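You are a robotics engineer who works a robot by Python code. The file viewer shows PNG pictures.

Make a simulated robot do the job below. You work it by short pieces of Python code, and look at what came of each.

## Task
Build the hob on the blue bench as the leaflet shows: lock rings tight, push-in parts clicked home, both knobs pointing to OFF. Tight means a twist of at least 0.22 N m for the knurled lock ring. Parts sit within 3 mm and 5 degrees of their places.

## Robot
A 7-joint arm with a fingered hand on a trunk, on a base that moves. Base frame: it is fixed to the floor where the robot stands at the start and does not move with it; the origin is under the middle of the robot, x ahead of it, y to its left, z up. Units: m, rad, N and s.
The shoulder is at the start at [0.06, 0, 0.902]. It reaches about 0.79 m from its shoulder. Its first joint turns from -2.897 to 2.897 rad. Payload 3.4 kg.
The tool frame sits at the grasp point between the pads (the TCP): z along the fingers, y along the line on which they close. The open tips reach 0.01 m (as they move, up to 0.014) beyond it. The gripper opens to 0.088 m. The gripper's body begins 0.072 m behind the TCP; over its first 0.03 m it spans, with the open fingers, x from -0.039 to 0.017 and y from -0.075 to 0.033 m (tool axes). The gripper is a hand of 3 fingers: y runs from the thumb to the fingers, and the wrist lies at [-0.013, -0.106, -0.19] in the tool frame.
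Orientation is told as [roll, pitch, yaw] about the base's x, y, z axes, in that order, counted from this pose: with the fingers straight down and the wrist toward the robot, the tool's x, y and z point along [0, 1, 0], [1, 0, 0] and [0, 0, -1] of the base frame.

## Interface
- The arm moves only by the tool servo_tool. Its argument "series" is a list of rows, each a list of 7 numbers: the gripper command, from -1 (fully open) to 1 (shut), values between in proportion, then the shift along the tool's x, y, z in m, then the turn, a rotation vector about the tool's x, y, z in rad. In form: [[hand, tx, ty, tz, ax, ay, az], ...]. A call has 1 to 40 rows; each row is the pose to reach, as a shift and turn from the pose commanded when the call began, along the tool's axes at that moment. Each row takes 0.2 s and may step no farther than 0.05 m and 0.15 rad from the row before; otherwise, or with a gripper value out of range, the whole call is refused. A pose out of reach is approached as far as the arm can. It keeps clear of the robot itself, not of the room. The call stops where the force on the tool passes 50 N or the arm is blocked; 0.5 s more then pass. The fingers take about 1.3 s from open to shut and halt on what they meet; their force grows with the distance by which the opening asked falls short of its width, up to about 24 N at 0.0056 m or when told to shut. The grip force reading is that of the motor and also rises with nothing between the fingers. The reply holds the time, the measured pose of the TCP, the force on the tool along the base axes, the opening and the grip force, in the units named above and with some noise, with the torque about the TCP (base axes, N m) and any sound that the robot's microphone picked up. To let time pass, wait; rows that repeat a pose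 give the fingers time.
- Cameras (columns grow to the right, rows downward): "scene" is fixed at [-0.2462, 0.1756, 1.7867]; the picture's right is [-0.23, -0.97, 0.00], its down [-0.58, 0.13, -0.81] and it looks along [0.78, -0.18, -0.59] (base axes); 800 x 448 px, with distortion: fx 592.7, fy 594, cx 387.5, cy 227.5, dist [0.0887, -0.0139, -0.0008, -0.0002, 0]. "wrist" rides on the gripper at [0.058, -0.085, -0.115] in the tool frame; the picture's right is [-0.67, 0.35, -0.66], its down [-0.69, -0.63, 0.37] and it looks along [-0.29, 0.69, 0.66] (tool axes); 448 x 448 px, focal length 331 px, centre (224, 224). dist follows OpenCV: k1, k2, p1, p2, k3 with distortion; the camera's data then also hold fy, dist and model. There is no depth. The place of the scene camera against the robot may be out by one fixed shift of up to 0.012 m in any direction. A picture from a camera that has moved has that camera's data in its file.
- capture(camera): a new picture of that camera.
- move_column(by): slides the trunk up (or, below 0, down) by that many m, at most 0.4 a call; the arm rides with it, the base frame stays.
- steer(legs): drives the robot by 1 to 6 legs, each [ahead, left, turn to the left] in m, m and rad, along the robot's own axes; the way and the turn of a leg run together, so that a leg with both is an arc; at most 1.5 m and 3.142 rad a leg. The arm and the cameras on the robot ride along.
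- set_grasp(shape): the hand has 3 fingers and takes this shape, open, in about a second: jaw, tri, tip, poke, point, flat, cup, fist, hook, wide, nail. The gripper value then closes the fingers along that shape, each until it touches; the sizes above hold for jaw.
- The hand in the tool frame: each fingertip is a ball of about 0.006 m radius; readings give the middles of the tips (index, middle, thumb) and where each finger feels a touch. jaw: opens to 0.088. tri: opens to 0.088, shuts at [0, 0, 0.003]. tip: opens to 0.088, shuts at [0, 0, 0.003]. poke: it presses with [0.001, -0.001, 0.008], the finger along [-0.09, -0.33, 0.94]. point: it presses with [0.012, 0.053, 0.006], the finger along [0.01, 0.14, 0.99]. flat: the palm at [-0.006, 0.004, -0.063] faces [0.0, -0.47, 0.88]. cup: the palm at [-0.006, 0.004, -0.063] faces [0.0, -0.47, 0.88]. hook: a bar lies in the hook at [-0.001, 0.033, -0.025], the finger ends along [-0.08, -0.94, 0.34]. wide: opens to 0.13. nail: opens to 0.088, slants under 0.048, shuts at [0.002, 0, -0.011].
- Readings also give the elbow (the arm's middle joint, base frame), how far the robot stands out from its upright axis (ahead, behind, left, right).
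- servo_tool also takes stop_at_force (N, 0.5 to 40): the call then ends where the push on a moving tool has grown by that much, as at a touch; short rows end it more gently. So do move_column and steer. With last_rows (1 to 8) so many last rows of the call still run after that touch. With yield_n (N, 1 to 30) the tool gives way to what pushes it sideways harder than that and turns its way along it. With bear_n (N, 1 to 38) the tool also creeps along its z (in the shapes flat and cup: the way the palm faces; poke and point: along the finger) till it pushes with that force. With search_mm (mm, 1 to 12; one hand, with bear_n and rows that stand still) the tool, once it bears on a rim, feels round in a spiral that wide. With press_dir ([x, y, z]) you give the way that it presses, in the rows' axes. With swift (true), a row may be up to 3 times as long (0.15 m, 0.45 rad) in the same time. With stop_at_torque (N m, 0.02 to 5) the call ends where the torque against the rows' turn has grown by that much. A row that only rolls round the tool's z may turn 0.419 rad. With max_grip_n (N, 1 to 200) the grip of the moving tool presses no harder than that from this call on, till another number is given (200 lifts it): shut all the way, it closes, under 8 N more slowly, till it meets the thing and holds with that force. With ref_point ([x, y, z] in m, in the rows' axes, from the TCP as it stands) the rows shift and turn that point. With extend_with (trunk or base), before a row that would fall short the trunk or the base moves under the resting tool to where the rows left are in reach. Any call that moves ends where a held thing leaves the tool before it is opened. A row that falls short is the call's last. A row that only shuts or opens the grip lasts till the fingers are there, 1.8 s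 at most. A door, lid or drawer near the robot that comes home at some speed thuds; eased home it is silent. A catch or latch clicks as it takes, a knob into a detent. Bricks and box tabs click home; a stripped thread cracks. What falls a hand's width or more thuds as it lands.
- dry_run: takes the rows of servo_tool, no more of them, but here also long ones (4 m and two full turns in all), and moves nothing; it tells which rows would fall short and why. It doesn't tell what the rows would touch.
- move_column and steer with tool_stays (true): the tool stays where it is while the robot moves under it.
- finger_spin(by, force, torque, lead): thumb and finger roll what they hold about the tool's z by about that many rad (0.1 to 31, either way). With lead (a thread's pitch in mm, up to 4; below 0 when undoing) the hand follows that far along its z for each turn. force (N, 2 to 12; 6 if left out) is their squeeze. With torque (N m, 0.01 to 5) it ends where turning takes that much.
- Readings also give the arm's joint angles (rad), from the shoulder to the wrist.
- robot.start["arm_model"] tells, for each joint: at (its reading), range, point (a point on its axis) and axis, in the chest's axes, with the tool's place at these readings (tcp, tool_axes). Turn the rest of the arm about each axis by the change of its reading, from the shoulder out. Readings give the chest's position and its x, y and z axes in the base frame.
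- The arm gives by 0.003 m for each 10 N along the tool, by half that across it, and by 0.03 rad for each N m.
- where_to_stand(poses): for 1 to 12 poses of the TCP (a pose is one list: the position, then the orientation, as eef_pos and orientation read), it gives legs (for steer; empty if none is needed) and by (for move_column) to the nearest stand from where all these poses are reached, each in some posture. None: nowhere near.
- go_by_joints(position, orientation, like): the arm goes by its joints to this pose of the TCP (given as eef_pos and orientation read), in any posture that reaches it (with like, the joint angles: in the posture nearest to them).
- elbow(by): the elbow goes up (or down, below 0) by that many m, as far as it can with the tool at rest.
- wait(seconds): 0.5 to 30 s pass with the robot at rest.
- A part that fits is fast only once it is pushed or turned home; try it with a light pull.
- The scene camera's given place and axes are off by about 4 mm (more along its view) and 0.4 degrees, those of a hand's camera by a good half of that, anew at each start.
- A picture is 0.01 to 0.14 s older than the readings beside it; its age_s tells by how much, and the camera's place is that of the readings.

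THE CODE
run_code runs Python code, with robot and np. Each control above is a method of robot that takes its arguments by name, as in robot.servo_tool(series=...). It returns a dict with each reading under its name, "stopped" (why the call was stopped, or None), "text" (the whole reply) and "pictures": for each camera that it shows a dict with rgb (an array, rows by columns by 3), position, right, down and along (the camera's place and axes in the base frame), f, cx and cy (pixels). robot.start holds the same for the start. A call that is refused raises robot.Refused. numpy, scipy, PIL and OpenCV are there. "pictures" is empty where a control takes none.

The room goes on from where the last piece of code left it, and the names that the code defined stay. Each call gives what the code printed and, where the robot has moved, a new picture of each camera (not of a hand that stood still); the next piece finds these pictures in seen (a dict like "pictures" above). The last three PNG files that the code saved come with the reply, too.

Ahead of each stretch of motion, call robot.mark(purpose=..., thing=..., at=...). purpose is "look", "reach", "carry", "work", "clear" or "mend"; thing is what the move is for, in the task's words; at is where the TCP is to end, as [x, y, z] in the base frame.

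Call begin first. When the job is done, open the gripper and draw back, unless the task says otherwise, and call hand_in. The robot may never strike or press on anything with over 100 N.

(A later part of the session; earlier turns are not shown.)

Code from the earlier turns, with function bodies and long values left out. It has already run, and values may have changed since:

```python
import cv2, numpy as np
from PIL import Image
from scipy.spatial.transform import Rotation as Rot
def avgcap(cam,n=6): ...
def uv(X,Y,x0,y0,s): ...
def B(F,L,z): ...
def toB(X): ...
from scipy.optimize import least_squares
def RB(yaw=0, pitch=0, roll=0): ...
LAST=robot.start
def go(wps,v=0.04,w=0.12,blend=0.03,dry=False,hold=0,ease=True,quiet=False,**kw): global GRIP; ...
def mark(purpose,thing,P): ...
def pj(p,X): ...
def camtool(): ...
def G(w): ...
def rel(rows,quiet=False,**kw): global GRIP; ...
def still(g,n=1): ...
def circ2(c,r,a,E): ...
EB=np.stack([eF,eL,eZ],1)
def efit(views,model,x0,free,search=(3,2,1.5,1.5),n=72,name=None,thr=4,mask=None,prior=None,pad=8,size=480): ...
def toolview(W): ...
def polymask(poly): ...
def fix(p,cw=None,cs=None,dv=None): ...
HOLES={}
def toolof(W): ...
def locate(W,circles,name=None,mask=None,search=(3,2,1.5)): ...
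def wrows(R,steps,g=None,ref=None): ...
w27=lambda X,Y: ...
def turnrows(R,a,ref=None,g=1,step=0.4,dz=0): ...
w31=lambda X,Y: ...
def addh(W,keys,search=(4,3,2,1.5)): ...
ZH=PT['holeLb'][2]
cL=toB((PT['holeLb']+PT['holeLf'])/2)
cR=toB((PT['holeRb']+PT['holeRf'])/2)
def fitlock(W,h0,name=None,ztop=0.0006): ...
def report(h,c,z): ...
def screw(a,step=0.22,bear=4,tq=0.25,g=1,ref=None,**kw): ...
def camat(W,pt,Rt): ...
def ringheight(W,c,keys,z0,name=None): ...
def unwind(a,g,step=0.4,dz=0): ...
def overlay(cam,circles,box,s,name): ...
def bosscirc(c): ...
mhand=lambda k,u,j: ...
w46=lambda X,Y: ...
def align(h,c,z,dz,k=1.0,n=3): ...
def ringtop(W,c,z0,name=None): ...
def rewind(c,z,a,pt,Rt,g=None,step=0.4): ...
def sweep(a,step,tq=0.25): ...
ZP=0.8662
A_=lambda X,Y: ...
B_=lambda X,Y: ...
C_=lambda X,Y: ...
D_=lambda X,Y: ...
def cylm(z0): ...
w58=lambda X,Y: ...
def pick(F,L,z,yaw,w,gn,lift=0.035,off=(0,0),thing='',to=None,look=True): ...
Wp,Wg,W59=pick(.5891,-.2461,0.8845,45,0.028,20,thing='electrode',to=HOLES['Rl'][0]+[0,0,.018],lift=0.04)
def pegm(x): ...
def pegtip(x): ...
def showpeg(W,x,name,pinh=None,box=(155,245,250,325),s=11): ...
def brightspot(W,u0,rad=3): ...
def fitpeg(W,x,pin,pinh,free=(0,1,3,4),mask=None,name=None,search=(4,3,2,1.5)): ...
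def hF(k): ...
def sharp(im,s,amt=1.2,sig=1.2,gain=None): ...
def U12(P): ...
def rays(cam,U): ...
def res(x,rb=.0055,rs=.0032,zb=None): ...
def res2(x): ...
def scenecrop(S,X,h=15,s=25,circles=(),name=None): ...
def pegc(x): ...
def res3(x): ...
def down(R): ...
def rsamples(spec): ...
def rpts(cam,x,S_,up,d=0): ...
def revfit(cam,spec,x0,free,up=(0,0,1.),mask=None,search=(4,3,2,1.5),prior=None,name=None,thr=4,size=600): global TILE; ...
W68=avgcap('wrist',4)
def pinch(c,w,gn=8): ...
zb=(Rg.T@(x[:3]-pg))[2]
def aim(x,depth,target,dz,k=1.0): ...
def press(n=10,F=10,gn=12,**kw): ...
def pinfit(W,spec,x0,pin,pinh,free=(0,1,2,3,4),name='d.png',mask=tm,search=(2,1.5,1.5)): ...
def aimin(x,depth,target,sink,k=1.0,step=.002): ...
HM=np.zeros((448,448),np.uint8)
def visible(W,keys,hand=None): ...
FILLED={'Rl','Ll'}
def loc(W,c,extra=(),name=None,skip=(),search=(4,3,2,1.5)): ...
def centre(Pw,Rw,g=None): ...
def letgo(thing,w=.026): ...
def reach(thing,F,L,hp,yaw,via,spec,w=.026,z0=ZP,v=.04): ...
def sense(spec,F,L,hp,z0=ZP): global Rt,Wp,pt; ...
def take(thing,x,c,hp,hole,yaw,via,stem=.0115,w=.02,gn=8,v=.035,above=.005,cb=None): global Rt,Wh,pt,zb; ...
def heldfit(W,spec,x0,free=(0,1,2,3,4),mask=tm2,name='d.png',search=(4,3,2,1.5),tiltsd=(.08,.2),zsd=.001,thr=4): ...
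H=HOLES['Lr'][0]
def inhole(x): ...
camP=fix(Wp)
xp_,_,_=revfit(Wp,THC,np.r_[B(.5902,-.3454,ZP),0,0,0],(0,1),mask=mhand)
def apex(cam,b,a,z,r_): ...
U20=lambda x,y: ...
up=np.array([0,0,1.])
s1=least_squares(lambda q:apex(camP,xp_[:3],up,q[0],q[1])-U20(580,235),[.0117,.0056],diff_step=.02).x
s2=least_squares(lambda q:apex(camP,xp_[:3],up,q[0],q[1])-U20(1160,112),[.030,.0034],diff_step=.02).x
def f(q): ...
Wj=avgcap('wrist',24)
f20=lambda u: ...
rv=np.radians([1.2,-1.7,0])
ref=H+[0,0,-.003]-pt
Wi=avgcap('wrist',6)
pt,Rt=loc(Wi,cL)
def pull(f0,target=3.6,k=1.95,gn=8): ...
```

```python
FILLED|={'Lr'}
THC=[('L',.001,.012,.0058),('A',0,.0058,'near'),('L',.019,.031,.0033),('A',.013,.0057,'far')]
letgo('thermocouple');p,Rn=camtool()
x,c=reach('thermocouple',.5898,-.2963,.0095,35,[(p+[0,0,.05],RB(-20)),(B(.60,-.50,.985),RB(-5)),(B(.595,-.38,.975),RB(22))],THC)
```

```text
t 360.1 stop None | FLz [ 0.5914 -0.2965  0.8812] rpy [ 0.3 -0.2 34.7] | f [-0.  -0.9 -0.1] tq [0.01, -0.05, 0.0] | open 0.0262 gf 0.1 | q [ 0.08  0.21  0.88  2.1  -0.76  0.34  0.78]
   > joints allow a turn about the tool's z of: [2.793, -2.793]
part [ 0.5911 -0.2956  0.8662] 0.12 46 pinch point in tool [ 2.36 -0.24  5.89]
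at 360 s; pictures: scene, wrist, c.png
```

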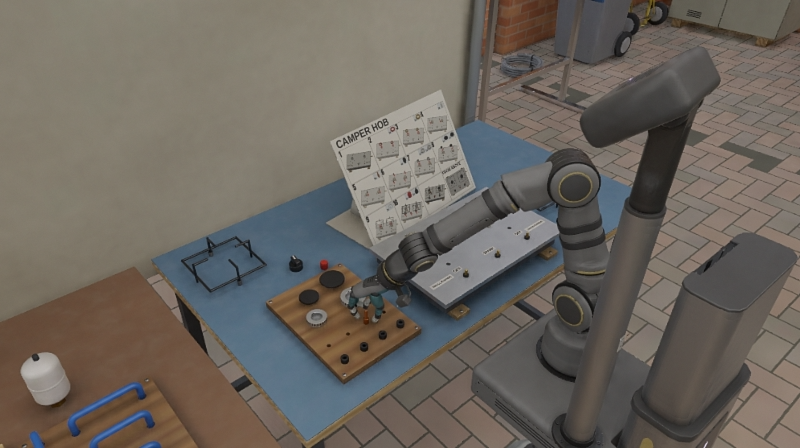

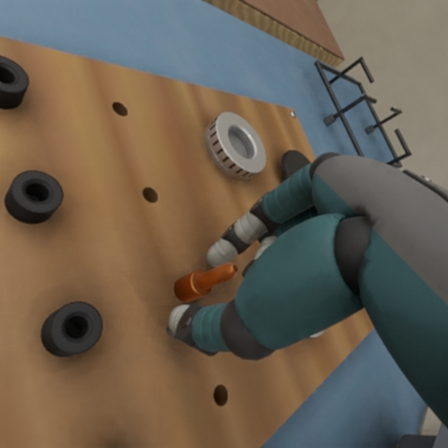

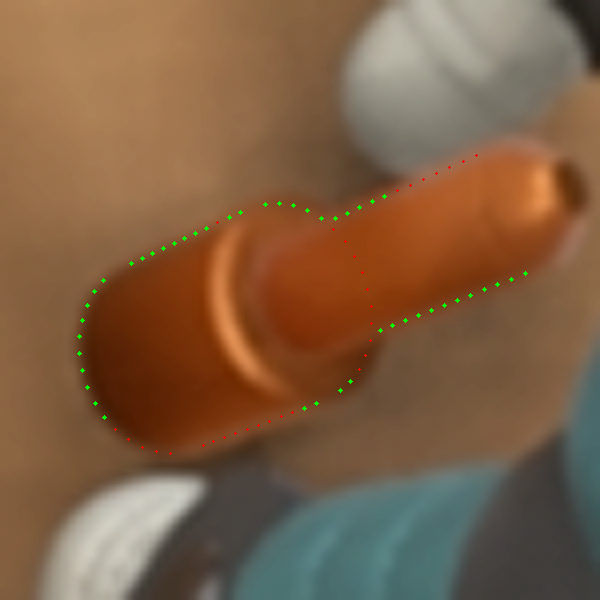

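```python
for L in(-.1963,-.2461,-.3457):
    q,e,n=efit([Wp],lambda q:[(B(q[0],q[1],ZP),q[2],'all')],[.5898,L,.0036],range(3),search=(5,3,2,1.5),n=36);print(q,e,n)
BH={k:(B(.5898,L,ZP),.0036) for k,L in zip(('e1','e2','t1','t2'),(-.1962,-.2461,-.2960,-.3459))}
pt,Rt=locate(Wp,[BH[k] for k in('e1','e2','t2')],search=(5,3,2,1.5))
x,e,n=revfit(camat(Wp,pt,Rt),THC,np.r_[BH['t1'][0],0,0,0],(0,1),mask=mhand);c=Rt.T@(x[:3]+[0,0,.0095]-pt);print(toB(x[:3]),e,n,c*1000)
```

```text
[ 0.5908 -0.1957  0.0041] 0.099 36
[ 0.5908 -0.2457  0.0042] 0.102 36
[ 0.5908 -0.3459  0.0042] 0.094 36
locate [-0.5086 -0.0096  1.2954] [-0.2233 -0.5324 -0.2581] 0.391 76 tool [ 0.5931 -0.2974  0.8802]
[ 0.5906 -0.2956  0.8662] 0.12 47 [ 2.8631 -1.0403  4.5568]
at 360 s; pictures: none, as the robot has not moved
```

```python
BH={k:(B(.5908,-.1958-.05*i,ZP),.0042) for i,k in enumerate(('e1','e2','t1','t2'))}
PC=np.array([.0007,-.0009,.003])
def take(thing,spec,x,c,hp,hole,yaw,via,stem=.0115,w=.02,gn=8,v=.035,above=.005,cb=None,z0=ZP):
    global pt,Rt,Wh,zb,cg
    d=c-PC
    if np.linalg.norm(d)>.0012:
        rel([[G(w+.003),*(d*.7),0,0,0],[G(w),*d,0,0,0]],quiet=True);x,c=sense(spec,*toB(x[:3])[:2],hp,z0);d=c-PC
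    d[2]=0
    if np.linalg.norm(d)>.0005: r=pinch(d,w-.002,gn)
    else: d*=0;r=rel(still(1,3),max_grip_n=gn)
    zb=c[2]+hp;cg=c-d
    R=RB(yaw);P=HOLES[hole][0]+[0,0,above+stem]-R@np.array([PC[0],PC[1],zb]);mark('carry',thing,P)
    r=rel([[1,0,0,-d,0,0,0] for d in (.002,.007,.016)],quiet=True);print('lift',r['force'],r['opening'],r['stopped'])
    if r['opening']<.002 or r['stopped']: return None
    p,Rn=camtool()
    r=go([(p+[0,0,.035],Rn)]+list(via)+[(P+[0,0,.03],R),(P,R)],v=v,blend=.02,hold=1)
    if r: print(r['fingertips'],r['elbow'])
    Wh=avgcap('wrist',8);pt,Rt=loc(Wh,cb,name='l.png');return r
x,c=sense(THC,.5908,-.2958,.0095)
r=take('thermocouple',THC,x,c,.0095,'Rr',-20,[(B(.585,-.40,.988),RB(25)),(B(.585,-.73,.988),RB(-15))],cb=cR,v=.04)
xh=heldfit(Wh,THC,[.0003,-.001,zb,0,0,0],tiltsd=(.02,.04),zsd=.0005)
rows=aimin(xh,.0105,HOLES['Rr'][0],.007)
```

```text
part [ 0.5911 -0.2956  0.8662] 0.12 45 pinch point in tool [ 2.36 -0.24  5.89]
part [ 0.5922 -0.2953  0.8662] 0.3 41 pinch point in tool [-0.06  1.45  2.68]
t 363.2 stop None | FLz [ 0.5938 -0.2943  0.8772] rpy [ 0.3 -0.2 34.7] | f [-0.  -0.4  0.1] tq [0.04, -0.01, 0.02] | open 0.007 gf 7.7 | q [ 0.04  0.23  0.85  2.09 -0.81  0.34  0.83]
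   > mean force: [0.02, -0.15, 0.08]
   > touch: [[0.0014, 0.0027, 0.0031], -, [0.001, -0.0084, 0.0032]]
   > joints allow a turn about the tool's z of: [2.793, -2.793]
[[0.0021, 0.0059, 0.0033], [-0.007, -0.0029, -0.0445], [0.0003, -0.0132, 0.0023]]
lift [-0.2, -0.1, -0.3] 0.007 None
t 368.1 stop None | FLz [ 0.6169 -0.7829  0.9395] rpy [ -0.2  -0.2 -19.9] | f [0.  0.4 0. ] tq [-0.04, -0.01, 0.0] | open 0.0073 gf 7.7 | q [ 0.6  -0.11  0.02  2.17  0.32  0.47 -0.48]
   > touch: [[0.0018, 0.0031, 0.0032], -, [0.0019, -0.0089, 0.0031]]
   > joints allow a turn about the tool's z of: [0.0, -2.967]
[[0.0021, 0.0059, 0.0033], [-0.0067, -0.0025, -0.0489], [0.0009, -0.0128, 0.0023]] [0.5144, -0.4058, 1.2467]
['Rb', 'Rf', 'Rr'] locate [ 0.825  -0.0636 -0.0365] [-0.3682  0.5656 -1.1273] 0.102 138 tool [ 0.6161 -0.7823  0.9413]
held [ 1.62 -1.53 12.23] tilt [ 0.  -0.2] 0.09 41
point off [-1.4   1.    8.36] lean [0.2 0.1 0. ]
at 368 s; pictures: scene, wrist, c.png, l.png, d.png
```

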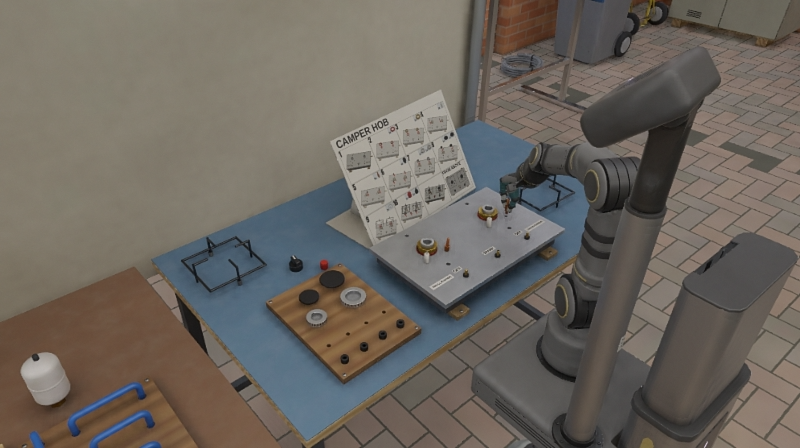

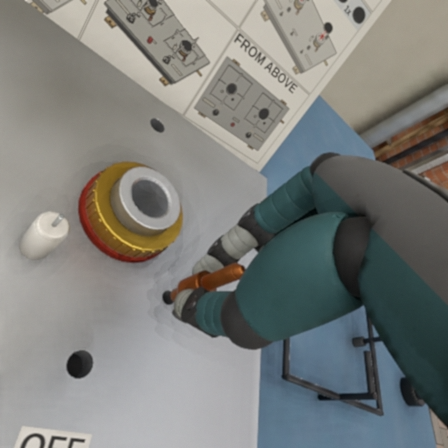

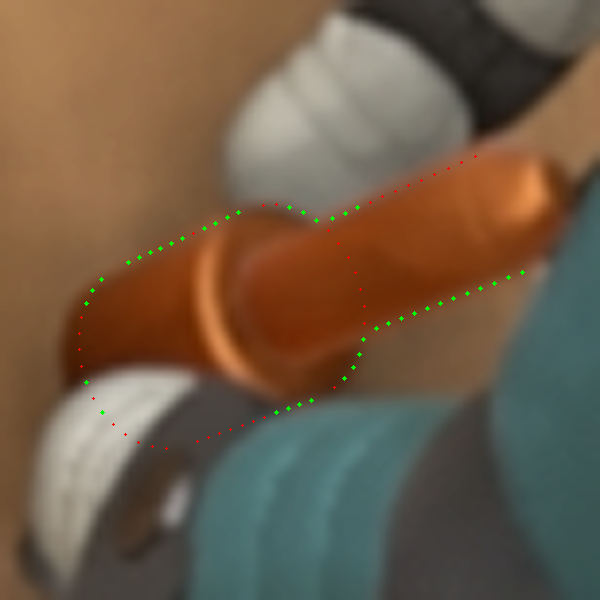

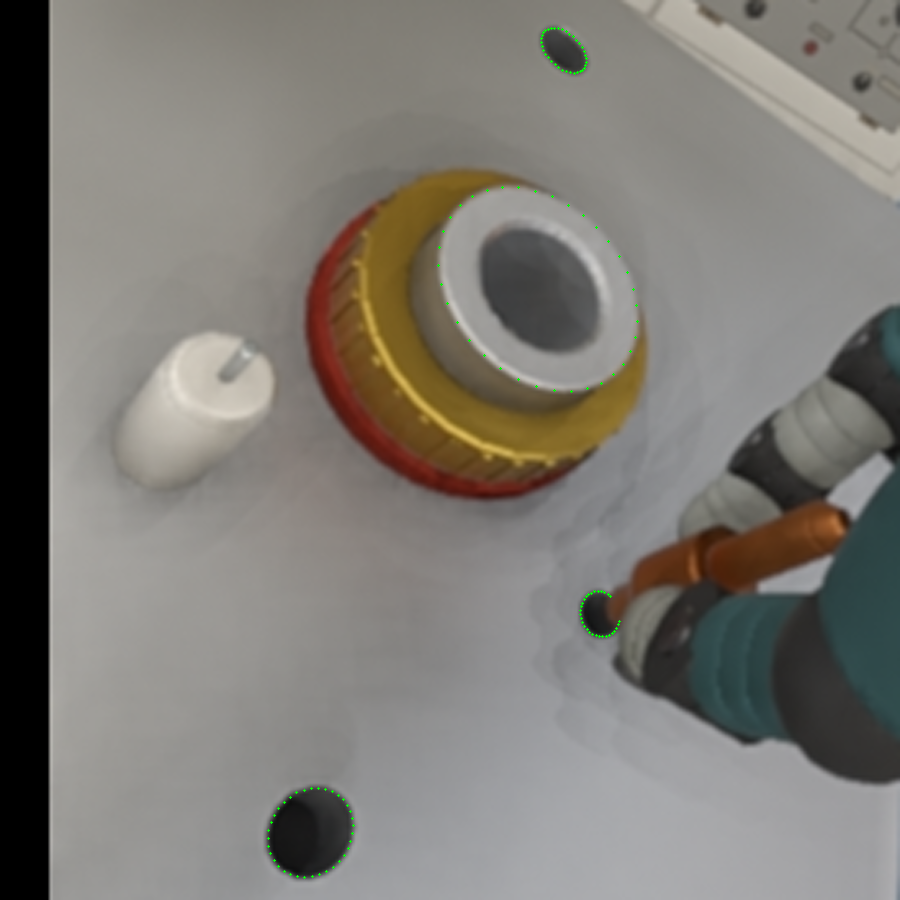

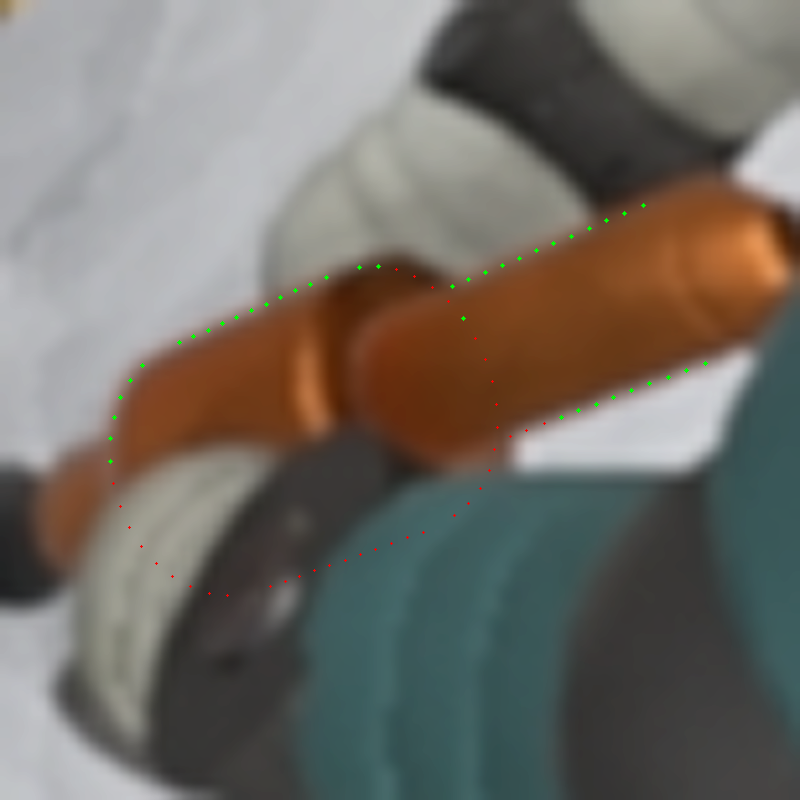

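```python
Wh=avgcap('wrist',16)
im=sharp(Wh['rgb'][258:308,165:250],18,amt=.5,gain=(0,200));Image.fromarray(im).save('c.png')
S=avgcap('scene',24)
a=Rt@Rot.from_rotvec([xh[3],xh[4],0]).apply([0,0,-1.]);b=pt+Rt@xh[:3]
scenecrop(S,b,circles=[(b,.0058,EB),(b+a*.013,.0058,EB),(b+a*.032,.0034,EB),(b-a*.01,.0032,EB),(HOLES['Rr'][0],.00355,EB)],name='s.png',h=22,s=17)
```

```text
at 368 s; pictures: c.png, s.png
```

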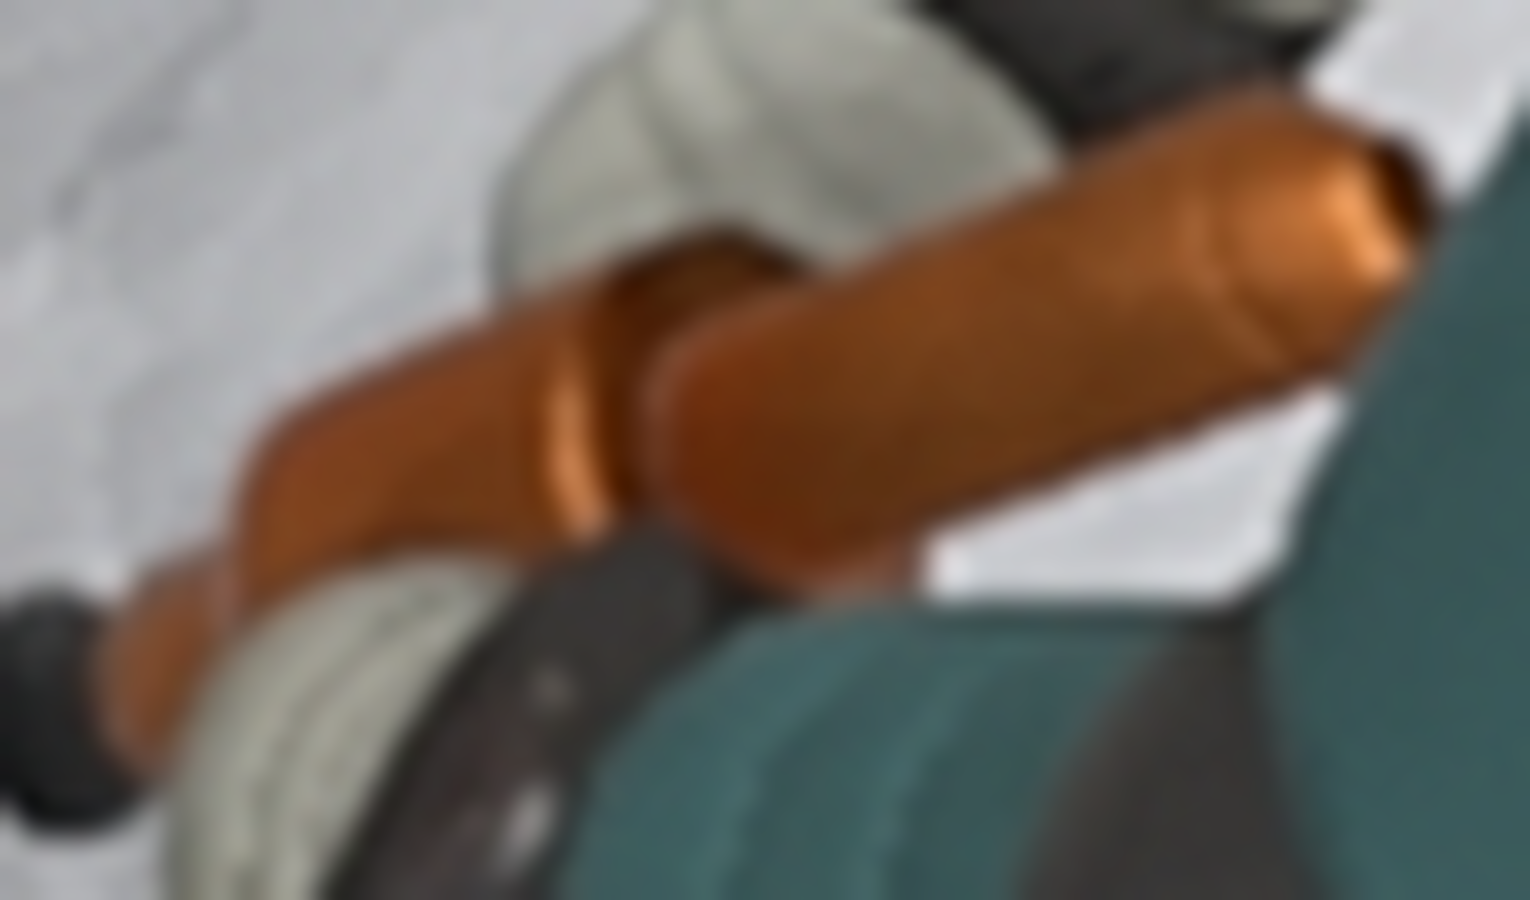

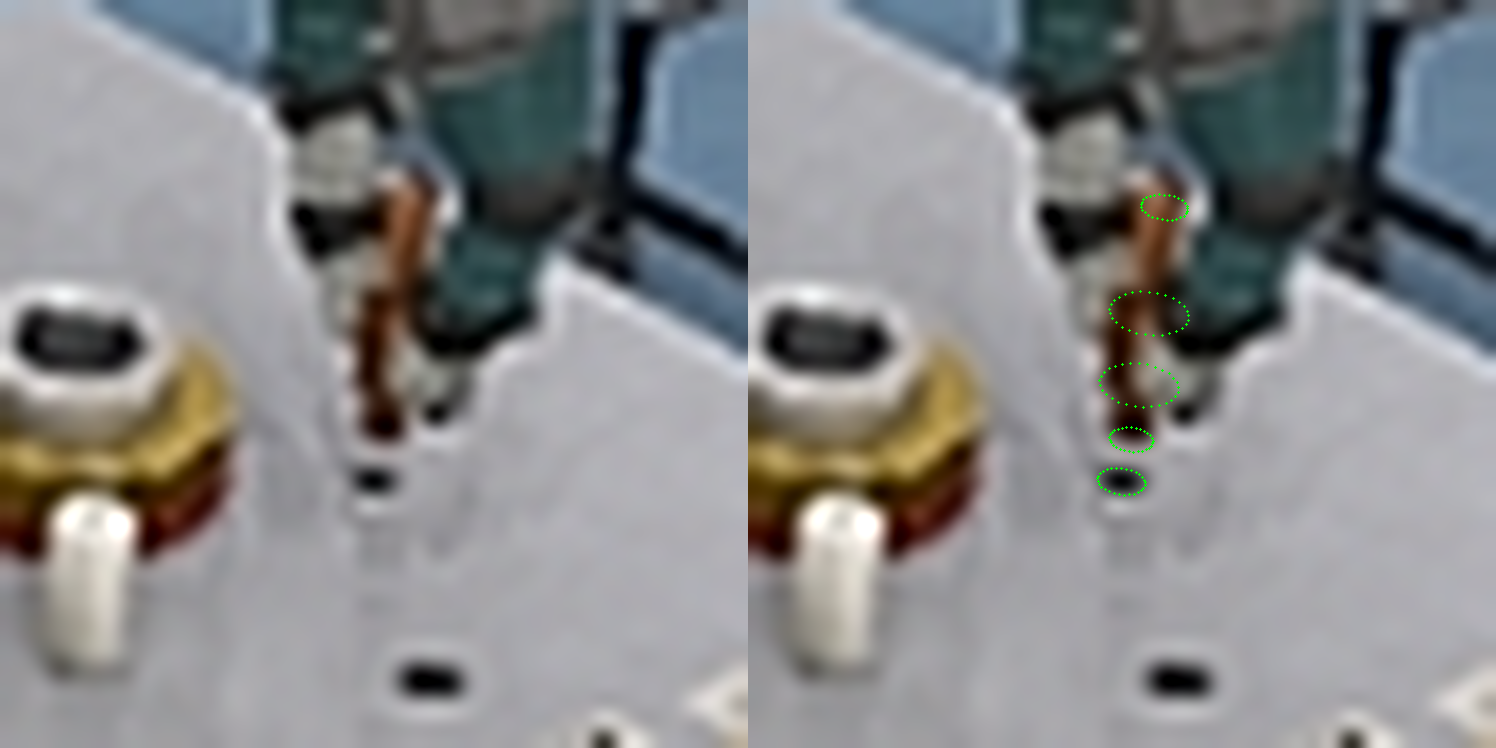

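```python
camT=fix(toolview(Wh))
def extreme(cam,b,a,z,r_,d):
    E=Rot.align_vectors([a],[[0,0,1.]])[0].as_matrix();U=pj(cam,circ2(b+a*z,r_,np.linspace(0,6.283,3000),E));return U[np.argmax(U@d)]
U18=lambda x,y:np.array(uv(x,y,165,258,18))
print(extreme(camP,xp_[:3],up,0,.0058,[-1,0]),U20(60,590))
def f(q):
    a=-Rot.from_rotvec([q[3],q[4],0]).apply([0,0,1.]);b=q[:3];pc=b+a*(b[2]-.003)
    return np.r_[(apex(camT,b,a,*s1)-U18(715,225))/[.7,.3],(apex(camT,b,a,*s2)-U18(1270,85))/[.7,.3],(extreme(camT,b,a,0,.0058,[-1,0])[0]-U18(230,540)[0])/.3,(pc[1]+.003)/.0006,(pc[0]-.0017)/.0007,(b[2]-.012)/.0012]
s=least_squares(f,[.0016,-.002,.0115,.02,.02],diff_step=.05,x_scale=[.001]*3+[.02,.02]);q=s.x;print(q[:3]*1000,np.degrees(q[3:]),s.fun.round(1))
xh=np.r_[q,0];rows=aimin(xh,.0105,HOLES['Rr'][0],.007)
```

```text
[177.5969 289.4074] [177.525 289.025]
[ 2.2839 -2.8699 10.4533] [3.703  1.2079] [-0.5  0.3  0.  -0.   0.1  1.   0.6 -1.3]
point off [-2.98  2.55 10.15] lean [-2.3 -2.9 -0. ]
at 368 s; pictures: none, as the robot has not moved
```

```python
xh[:3]+=np.array([-.00015,.0002,.0004])
mark('work','thermocouple',HOLES['Rr'][0]+[0,0,.012])
r=rel(aimin(xh,.0105,HOLES['Rr'][0],.007,k=.85,step=.0025),stop_at_force=3)
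Wi=avgcap('wrist',6);pt,Rt=loc(Wi,cR);gap=pt[2]-xh[2]-ZH;print('gap',gap)
if gap<.0075:
    r=press(8,F=10,gn=9)
Wj=avgcap('wrist',6);pt,Rt=loc(Wj,cR)
Image.fromarray(np.hstack([sharp(W['rgb'][245:325,160:255],8,gain=(0,200)) for W in(Wi,Wj)])).save('c.png')
```

```text
point off [-2.84  2.34  9.75] lean [-2.  -2.4 -0. ]
t 370.1 stop stopped in row 7: the force on the tool changed by as much as was asked; the commanded pose now lies on the row's line, as far along as the tool got | FLz [ 0.6201 -0.7851  0.9272] rpy [ -1.   -3.  -19.8] | f [-0.9  1.1 -2. ] tq [0.01, 0.01, 0.02] | open 0.007 gf 8.2 | q [ 0.58 -0.1   0.    2.23  0.4   0.36 -0.57]
   > touch: [[0.0018, 0.0034, 0.0029], -, [0.0005, -0.0094, 0.0024]]
   > joints allow a turn about the tool's z of: [0.0, -3.316]
   > stopped in row 7: the force on the tool changed by as much as was asked; the commanded pose now lies on the row's line, as far along as the tool got
['Rb', 'Rf'] locate [ 1.6791  0.3622 -0.6906] [-0.5874  0.8572 -0.9885] 0.192 108 tool [ 0.6188 -0.7854  0.9269]
gap 0.00586487175440864
t 372.1 stop None | FLz [ 0.6186 -0.7847  0.9209] rpy [ -1.1  -3.3 -19.8] | f [0.7 1.2 9.1] tq [0.0, 0.02, 0.01] | open 0.0071 gf 9.0 | q [ 0.57 -0.09 -0.01  2.24  0.43  0.33 -0.6 ]
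   > mean force: [-1.28, 0.4, 6.21]
   > touch: [[0.0019, 0.0032, 0.0024], -, [0.0008, -0.0097, 0.0042]]
   > joints allow a turn about the tool's z of: [0.0, 0.0]
   > heard: snap
['Rb', 'Rf'] locate [ 2.4512  1.3618 -0.3431] [-3.1273  1.3196 -0.7693] 0.182 108 tool [ 0.619  -0.7853  0.9208]
at 372 s; pictures: scene, wrist, c.png
```

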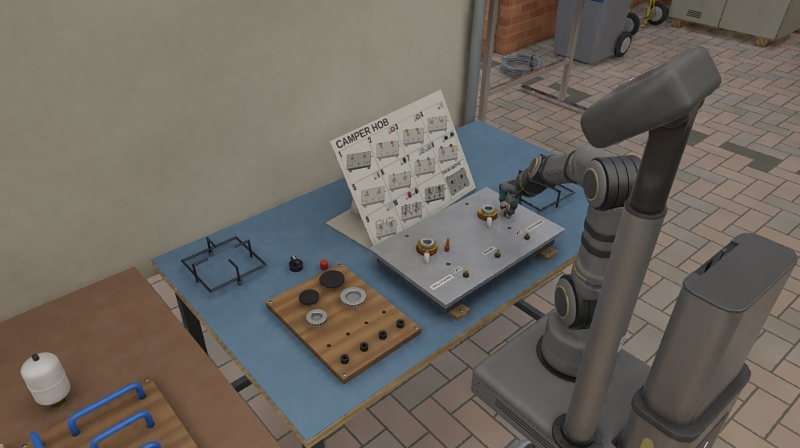

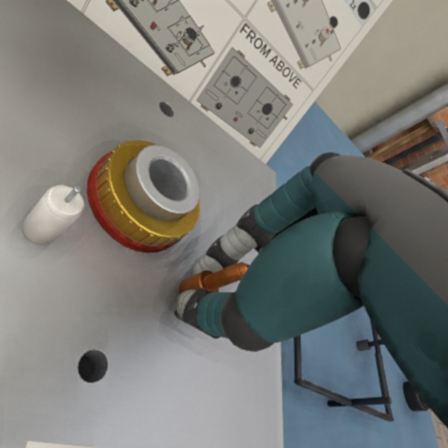

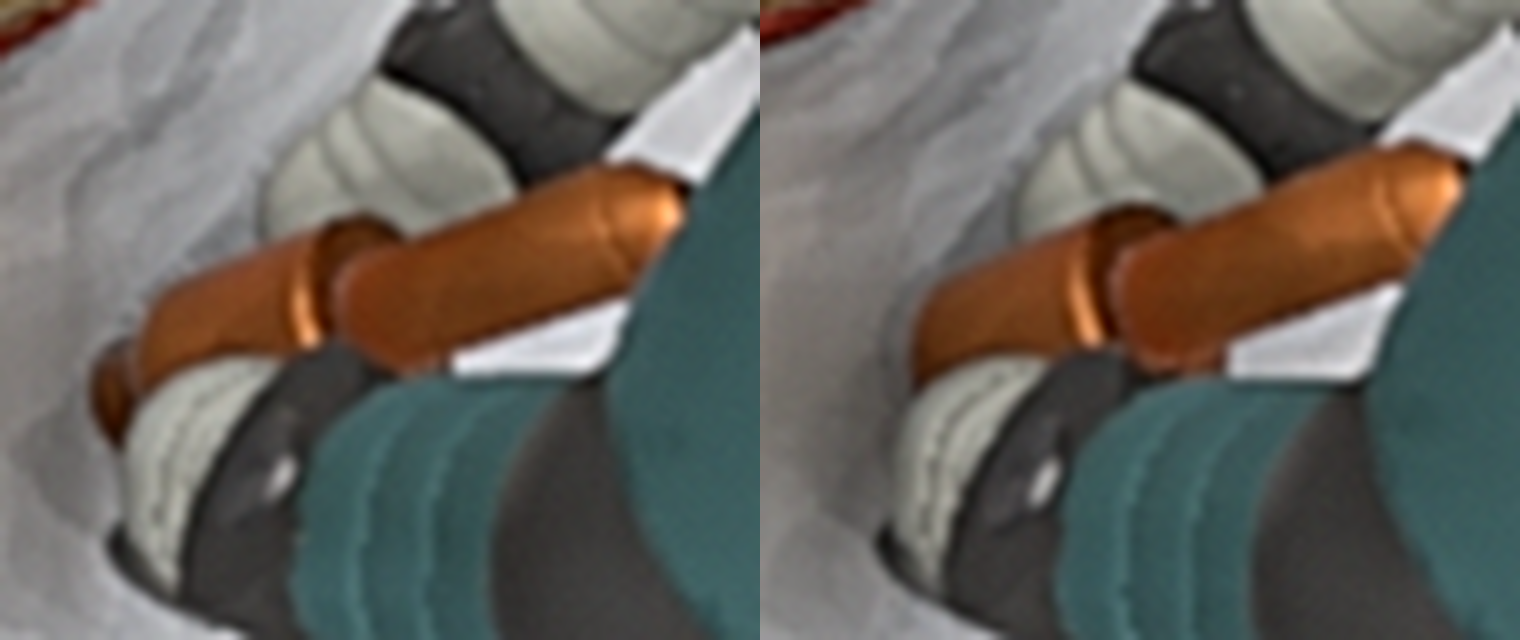

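```python
def pull(f0,target=3.8,k=1.7,gn=8):
    d=(f0+target)/k/1000;R_=camtool()[1]
    r=rel(wrows(R_,[(0,0,d*t) for t in (.45,.8,1,1,1)]),max_grip_n=gn)
    f=r['mean force'][2]
    if f>-2.8 and 'heard' not in r and r['stopped'] is None:
        d=(f+target)/1.3/1000;r=rel(wrows(R_,[(0,0,d*t) for t in (.6,1,1,1)]))
    return r
r=pull(9.3)
```

```text
t 373.2 stop None | FLz [ 0.6202 -0.7854  0.9229] rpy [ -1.2  -3.  -19.7] | f [-0.2 -0.4 -3.7] tq [-0.02, -0.02, 0.02] | open 0.0083 gf 7.8 | q [ 0.57 -0.1  -0.    2.24  0.41  0.34 -0.58]
   > mean force: [-0.16, -0.16, -3.46]
   > touch: [[0.0025, 0.0033, 0.0036], -, [0.001, -0.0089, 0.002]]
   > joints allow a turn about the tool's z of: [0.0, 0.0]
at 373 s; pictures: scene, wrist
```

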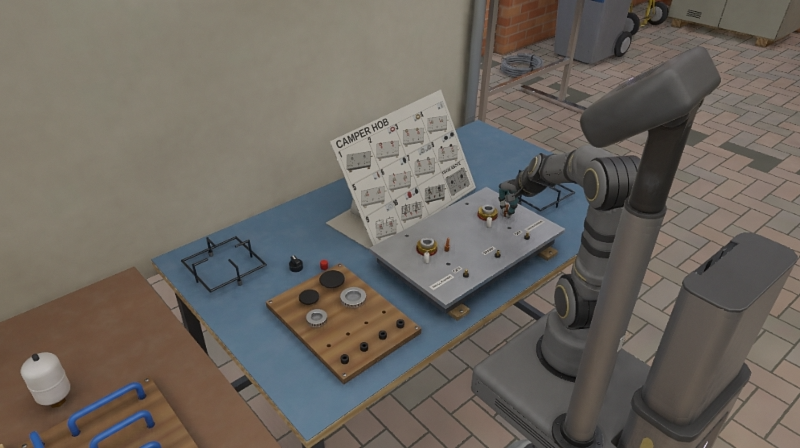

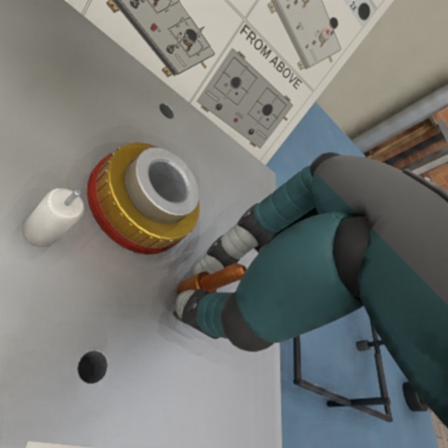

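```python
FILLED|={'Rr'}
PA=np.array([(163,330),(165,316),(170,306),(179,301),(195,301),(206,304),(231,299),(241,272),(250,258),(330,258),(330,370),(165,370)],float)
PBc=np.array([(174,312),(175,298),(181,288),(191,283.5),(204,279.5),(214,283.5),(234,283.5),(240,272),(248,258),(330,258),(330,370),(172,370)],float)
def tmask(y=None):
    y=LAST['fingertips'][2][1] if y is None else y
    t=(y+.0202)/(.0202-.0099);return polymask(PA+(PBc-PA)*t)
GRM=[('L',.001,.0095,.00825),('A',0,.0082,'near'),('A',.0105,.008,'far'),('A',.0105,.004,'all')]
for L in(-.2958,-.2458):
    def model(q): return [(B(q[0],q[1],ZP),q[2],'near'),(B(q[0],q[1],ZP+q[3]),q[2]-.0003,'far'),(B(q[0],q[1],ZP+q[3]),q[4],'all')]
    q,e,n=efit([Wp],model,[.536,L,.00825,.0105,.004],range(5),search=(5,3,2,1.5),name='c.png' if L<-.27 else 'd.png',size=700);print(q,e,n)
```

```text
[ 0.5356 -0.2962  0.0093  0.0072  0.0038] 0.149 125
[ 0.5353 -0.2452  0.0093  0.0081  0.0037] 0.193 121
at 373 s; pictures: c.png, d.png
```

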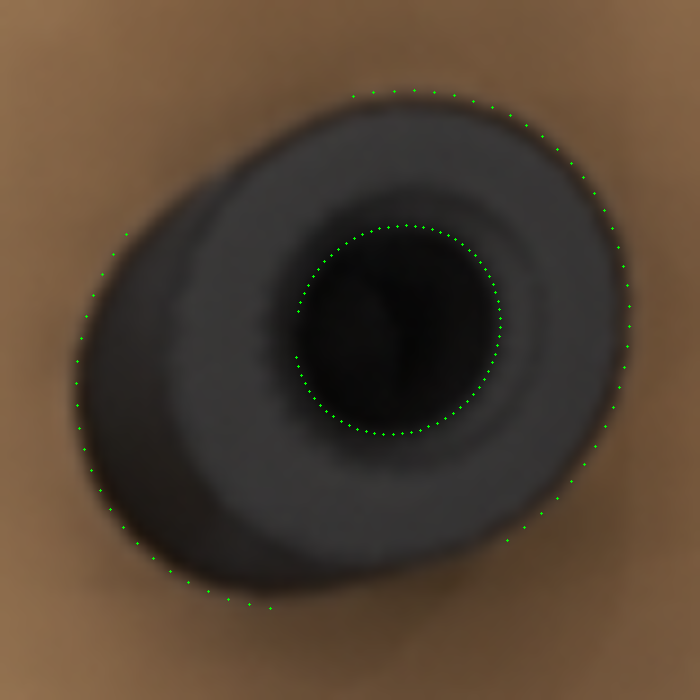

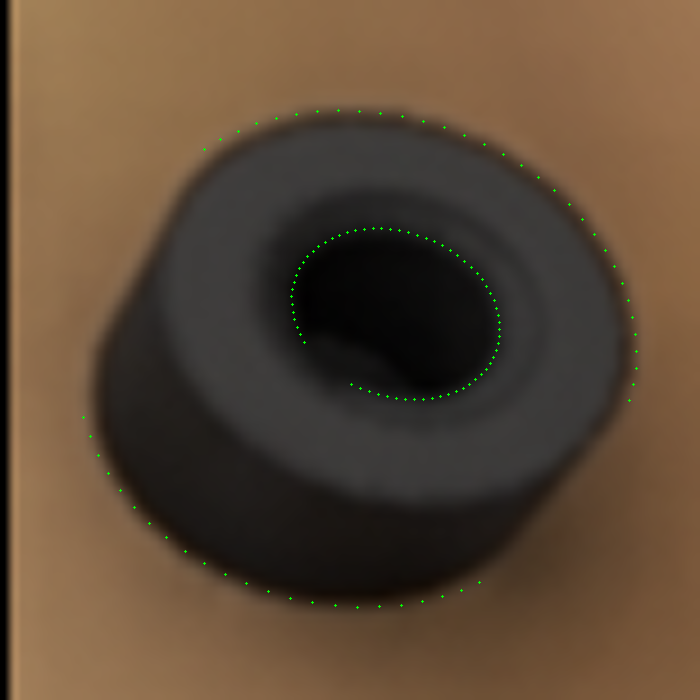

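```python
def gam(W,g=.5):
    V=dict(W);V['rgb']=(255*(W['rgb']/255.)**g).astype(np.uint8);return V
def model(q): return [(B(q[0],q[1],ZP),q[2],'near'),(B(q[0],q[1],ZP+q[3]),q[2],'far'),(B(q[0],q[1],ZP+q[3]),q[5],'near'),(B(q[0],q[1],ZP+q[3]),q[4],'all')]
for Ws,L,nm in(([Wp],-.2458,'c.png'),([W68],-.1958,'d.png'),([W59],-.1958,'l.png'),([W59],-.2458,None)):
    q,e,n=efit([gam(W) for W in Ws],model,[.5355,L,.009,.009,.0051,.0085],range(6),search=(2,1.5,1.2,1.2),name=nm,size=600,thr=2);print(q,e,n)
```

```text
[ 0.5349 -0.2459  0.0085  0.0104  0.0052  0.0084] 0.123 153
[ 0.535  -0.195   0.0085  0.0102  0.0052  0.0084] 0.115 153
[ 0.5348 -0.1959  0.0084  0.0105  0.005   0.0085] 0.099 142
[ 0.5348 -0.2461  0.0084  0.0104  0.005   0.0084] 0.099 148
at 373 s; pictures: c.png, d.png, l.png
```

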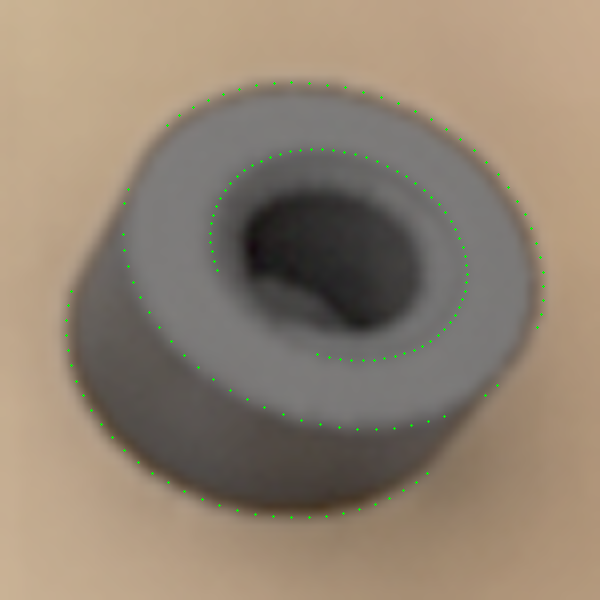

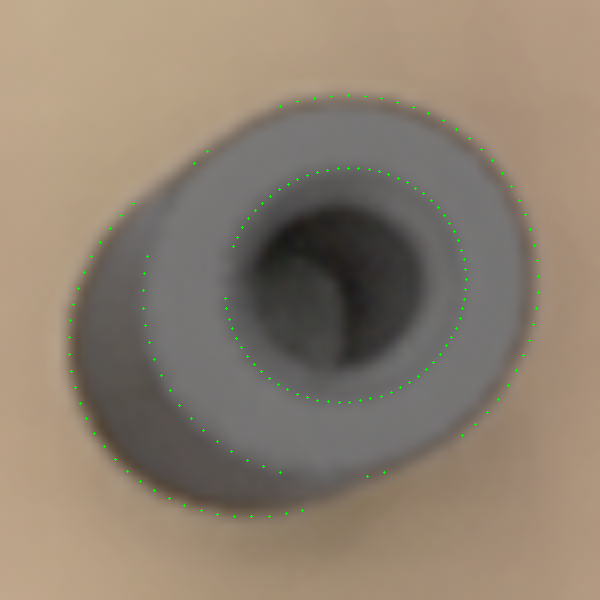

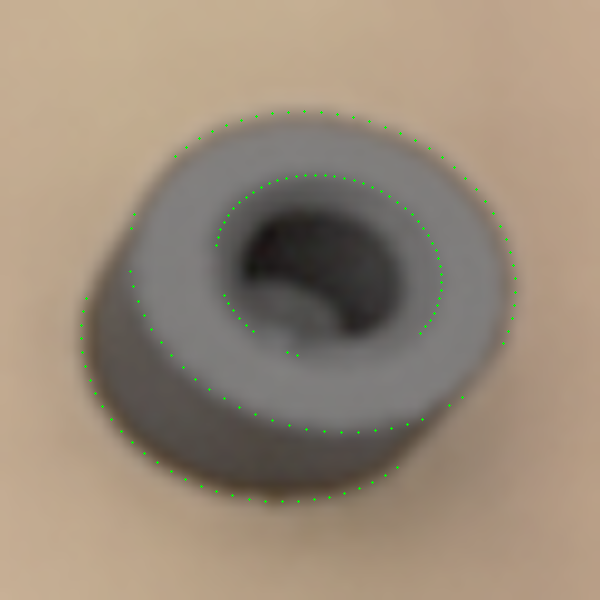

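```python
GRM=[('L',.001,.0095,.00845),('A',0,.00845,'near'),('A',.0104,.0084,'all'),('A',.0104,.0051,'far')]
def sense(spec,F,L,hp,z0=ZP,g=None):
    global pt,Rt,Wp
    Wp=avgcap('wrist',6);pt,Rt=toolof(Wp);ks=visible_(Wp,BH)
    if len(ks)>=2 and z0==ZP: print(ks,end=' ');pt,Rt=locate(Wp,[BH[k] for k in ks],mask=mhand,search=(6,4,2,1.5))
    V=gam(Wp) if spec is GRM else Wp;tm_=tmask()
    x,e,n=revfit(camat(V,pt,Rt),spec,np.r_[B(F,L,z0),0,0,0],(0,1),name='c.png',mask=tm_,search=(4,3,2,1.5),thr=2.5);c=Rt.T@(x[:3]+[0,0,hp]-pt)
    print('part',toB(x[:3]),e,n,'pinch point in tool',(c*1000).round(2));return x,c
def visible_(W,D):
    out=[];hm=cv2.dilate(HM,np.ones((13,13)))
    for k in D:
        u=pj(fix(W),D[k][0])[0]
        if 10<u[0]<438 and 10<u[1]<438 and not hm[int(u[1]),int(u[0])]: out.append(k)
    return out
def reach(thing,F,L,hp,yaw,via,spec,w=.026,z0=ZP,v=.045,up=.002):
    R=RB(yaw);P=B(F,L,z0+hp)-R@PC;mark('reach',thing,P)
    r=go(list(via)+[(P+[0,0,.05],R,G(w)),(P+[0,0,.02],R),(P+[0,0,up],R)],v=v,blend=.02,hold=1)
    return sense(spec,F,L,hp,z0)
letgo('thermocouple');p,Rn=camtool()
x,c=reach('grommet',.5349,-.3459,.008,35,[(p+[0,0,.055],RB(-20)),(B(.58,-.72,.985),RB(-12)),(B(.565,-.43,.98),RB(25))],GRM,w=.031)
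```

```text
t 377.5 stop None | FLz [ 0.5339 -0.3438  0.8805] rpy [-0.1 -0.1 34.8] | f [0.6 0.  0. ] tq [0.0, 0.01, 0.0] | open 0.0291 gf 0.1 | q [ 0.24 -0.22  0.96  2.4   0.38  0.24 -0.19]
   > joints allow a turn about the tool's z of: [0.175, 0.0]
['e1', 'e2', 't1'] locate [0.0507 0.0055 0.3185] [-4.4441  6.0255  1.3397] 0.288 108 tool [ 0.5352 -0.3451  0.8806]
part [ 0.536  -0.3459  0.8662] 0.2 85 pinch point in tool [-1.14  0.13  6.42]
at 378 s; pictures: scene, wrist, c.png
```

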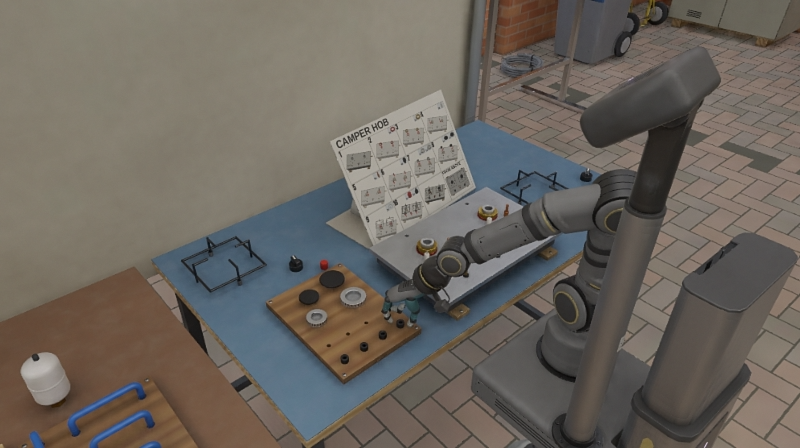

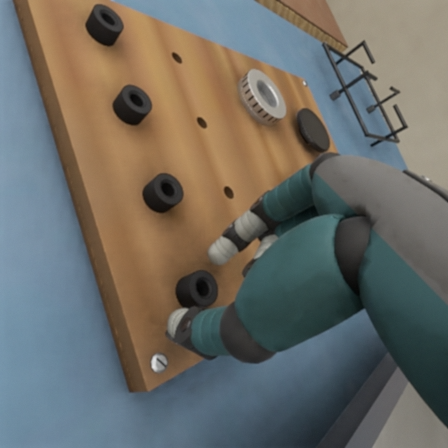

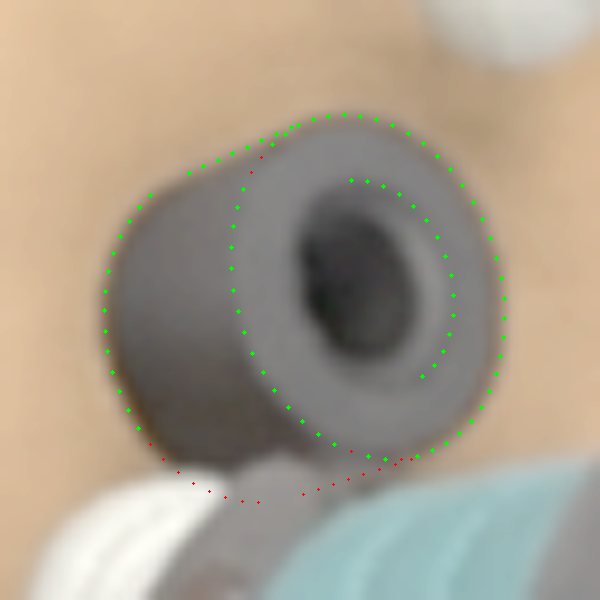

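```python
r=take('grommet',GRM,x,c,.008,'Rb',0,[(B(.56,-.42,.988),RB(28)),(B(.70,-.70,.988),RB(3))],cb=cR,v=.045,w=.027)
Image.fromarray(sharp(gam(Wh)['rgb'][250:325,160:240],11,amt=.5)).save('d.png')
```

```text
['e1', 'e2', 't1'] locate [ 0.0981 -0.3189  0.3076] [-3.8028 11.6508  4.8513] 0.195 108 tool [ 0.5368 -0.3454  0.8771]
part [ 0.5355 -0.3459  0.8662] 0.27 80 pinch point in tool [ 0.37 -1.39  2.9 ]
t 380.2 stop None | FLz [ 0.5376 -0.345   0.8766] rpy [-0.1 -0.1 34.8] | f [-0.7 -1.   1.6] tq [-0.04, -0.01, -0.04] | open 0.0167 gf 8.0 | q [ 0.26 -0.2   0.98  2.4   0.36  0.22 -0.18]
   > mean force: [-0.32, -0.96, 0.19]
   > touch: [[0.0009, 0.0082, 0.0022], -, [-0.0001, -0.0079, 0.002]]
   > joints allow a turn about the tool's z of: [0.175, 0.0]
[[-0.0002, 0.0121, 0.003], [-0.0074, -0.0033, -0.0469], [-0.0002, -0.0123, 0.0026]]
lift [-0.1, -0.4, 0.6] 0.0156 None
t 384.8 stop None | FLz [ 0.7236 -0.7499  0.9369] rpy [ 0.  -0.2 -0.3] | f [ 0.5 -0.5  0. ] tq [0.03, -0.01, 0.01] | open 0.0158 gf 7.9 | q [ 0.48  0.23  0.04  1.78  0.47  0.58 -0.76]
   > touch: [[0.0009, 0.0083, 0.0023], -, [-0.0001, -0.0078, 0.0017]]
   > joints allow a turn about the tool's z of: [2.618, -1.745]
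[[0.0011, 0.011, 0.0031], [-0.0071, -0.0017, -0.0489], [-0.0002, -0.0123, 0.0026]] [0.6052, -0.4049, 1.2297]
['Rb'] locate [ 1.1952 -0.5985 -0.3816] [-0.23    0.9574  0.875 ] 0.192 42 tool [ 0.7223 -0.7506  0.9376]
at 385 s; pictures: scene, wrist, c.png, l.png, d.png
```

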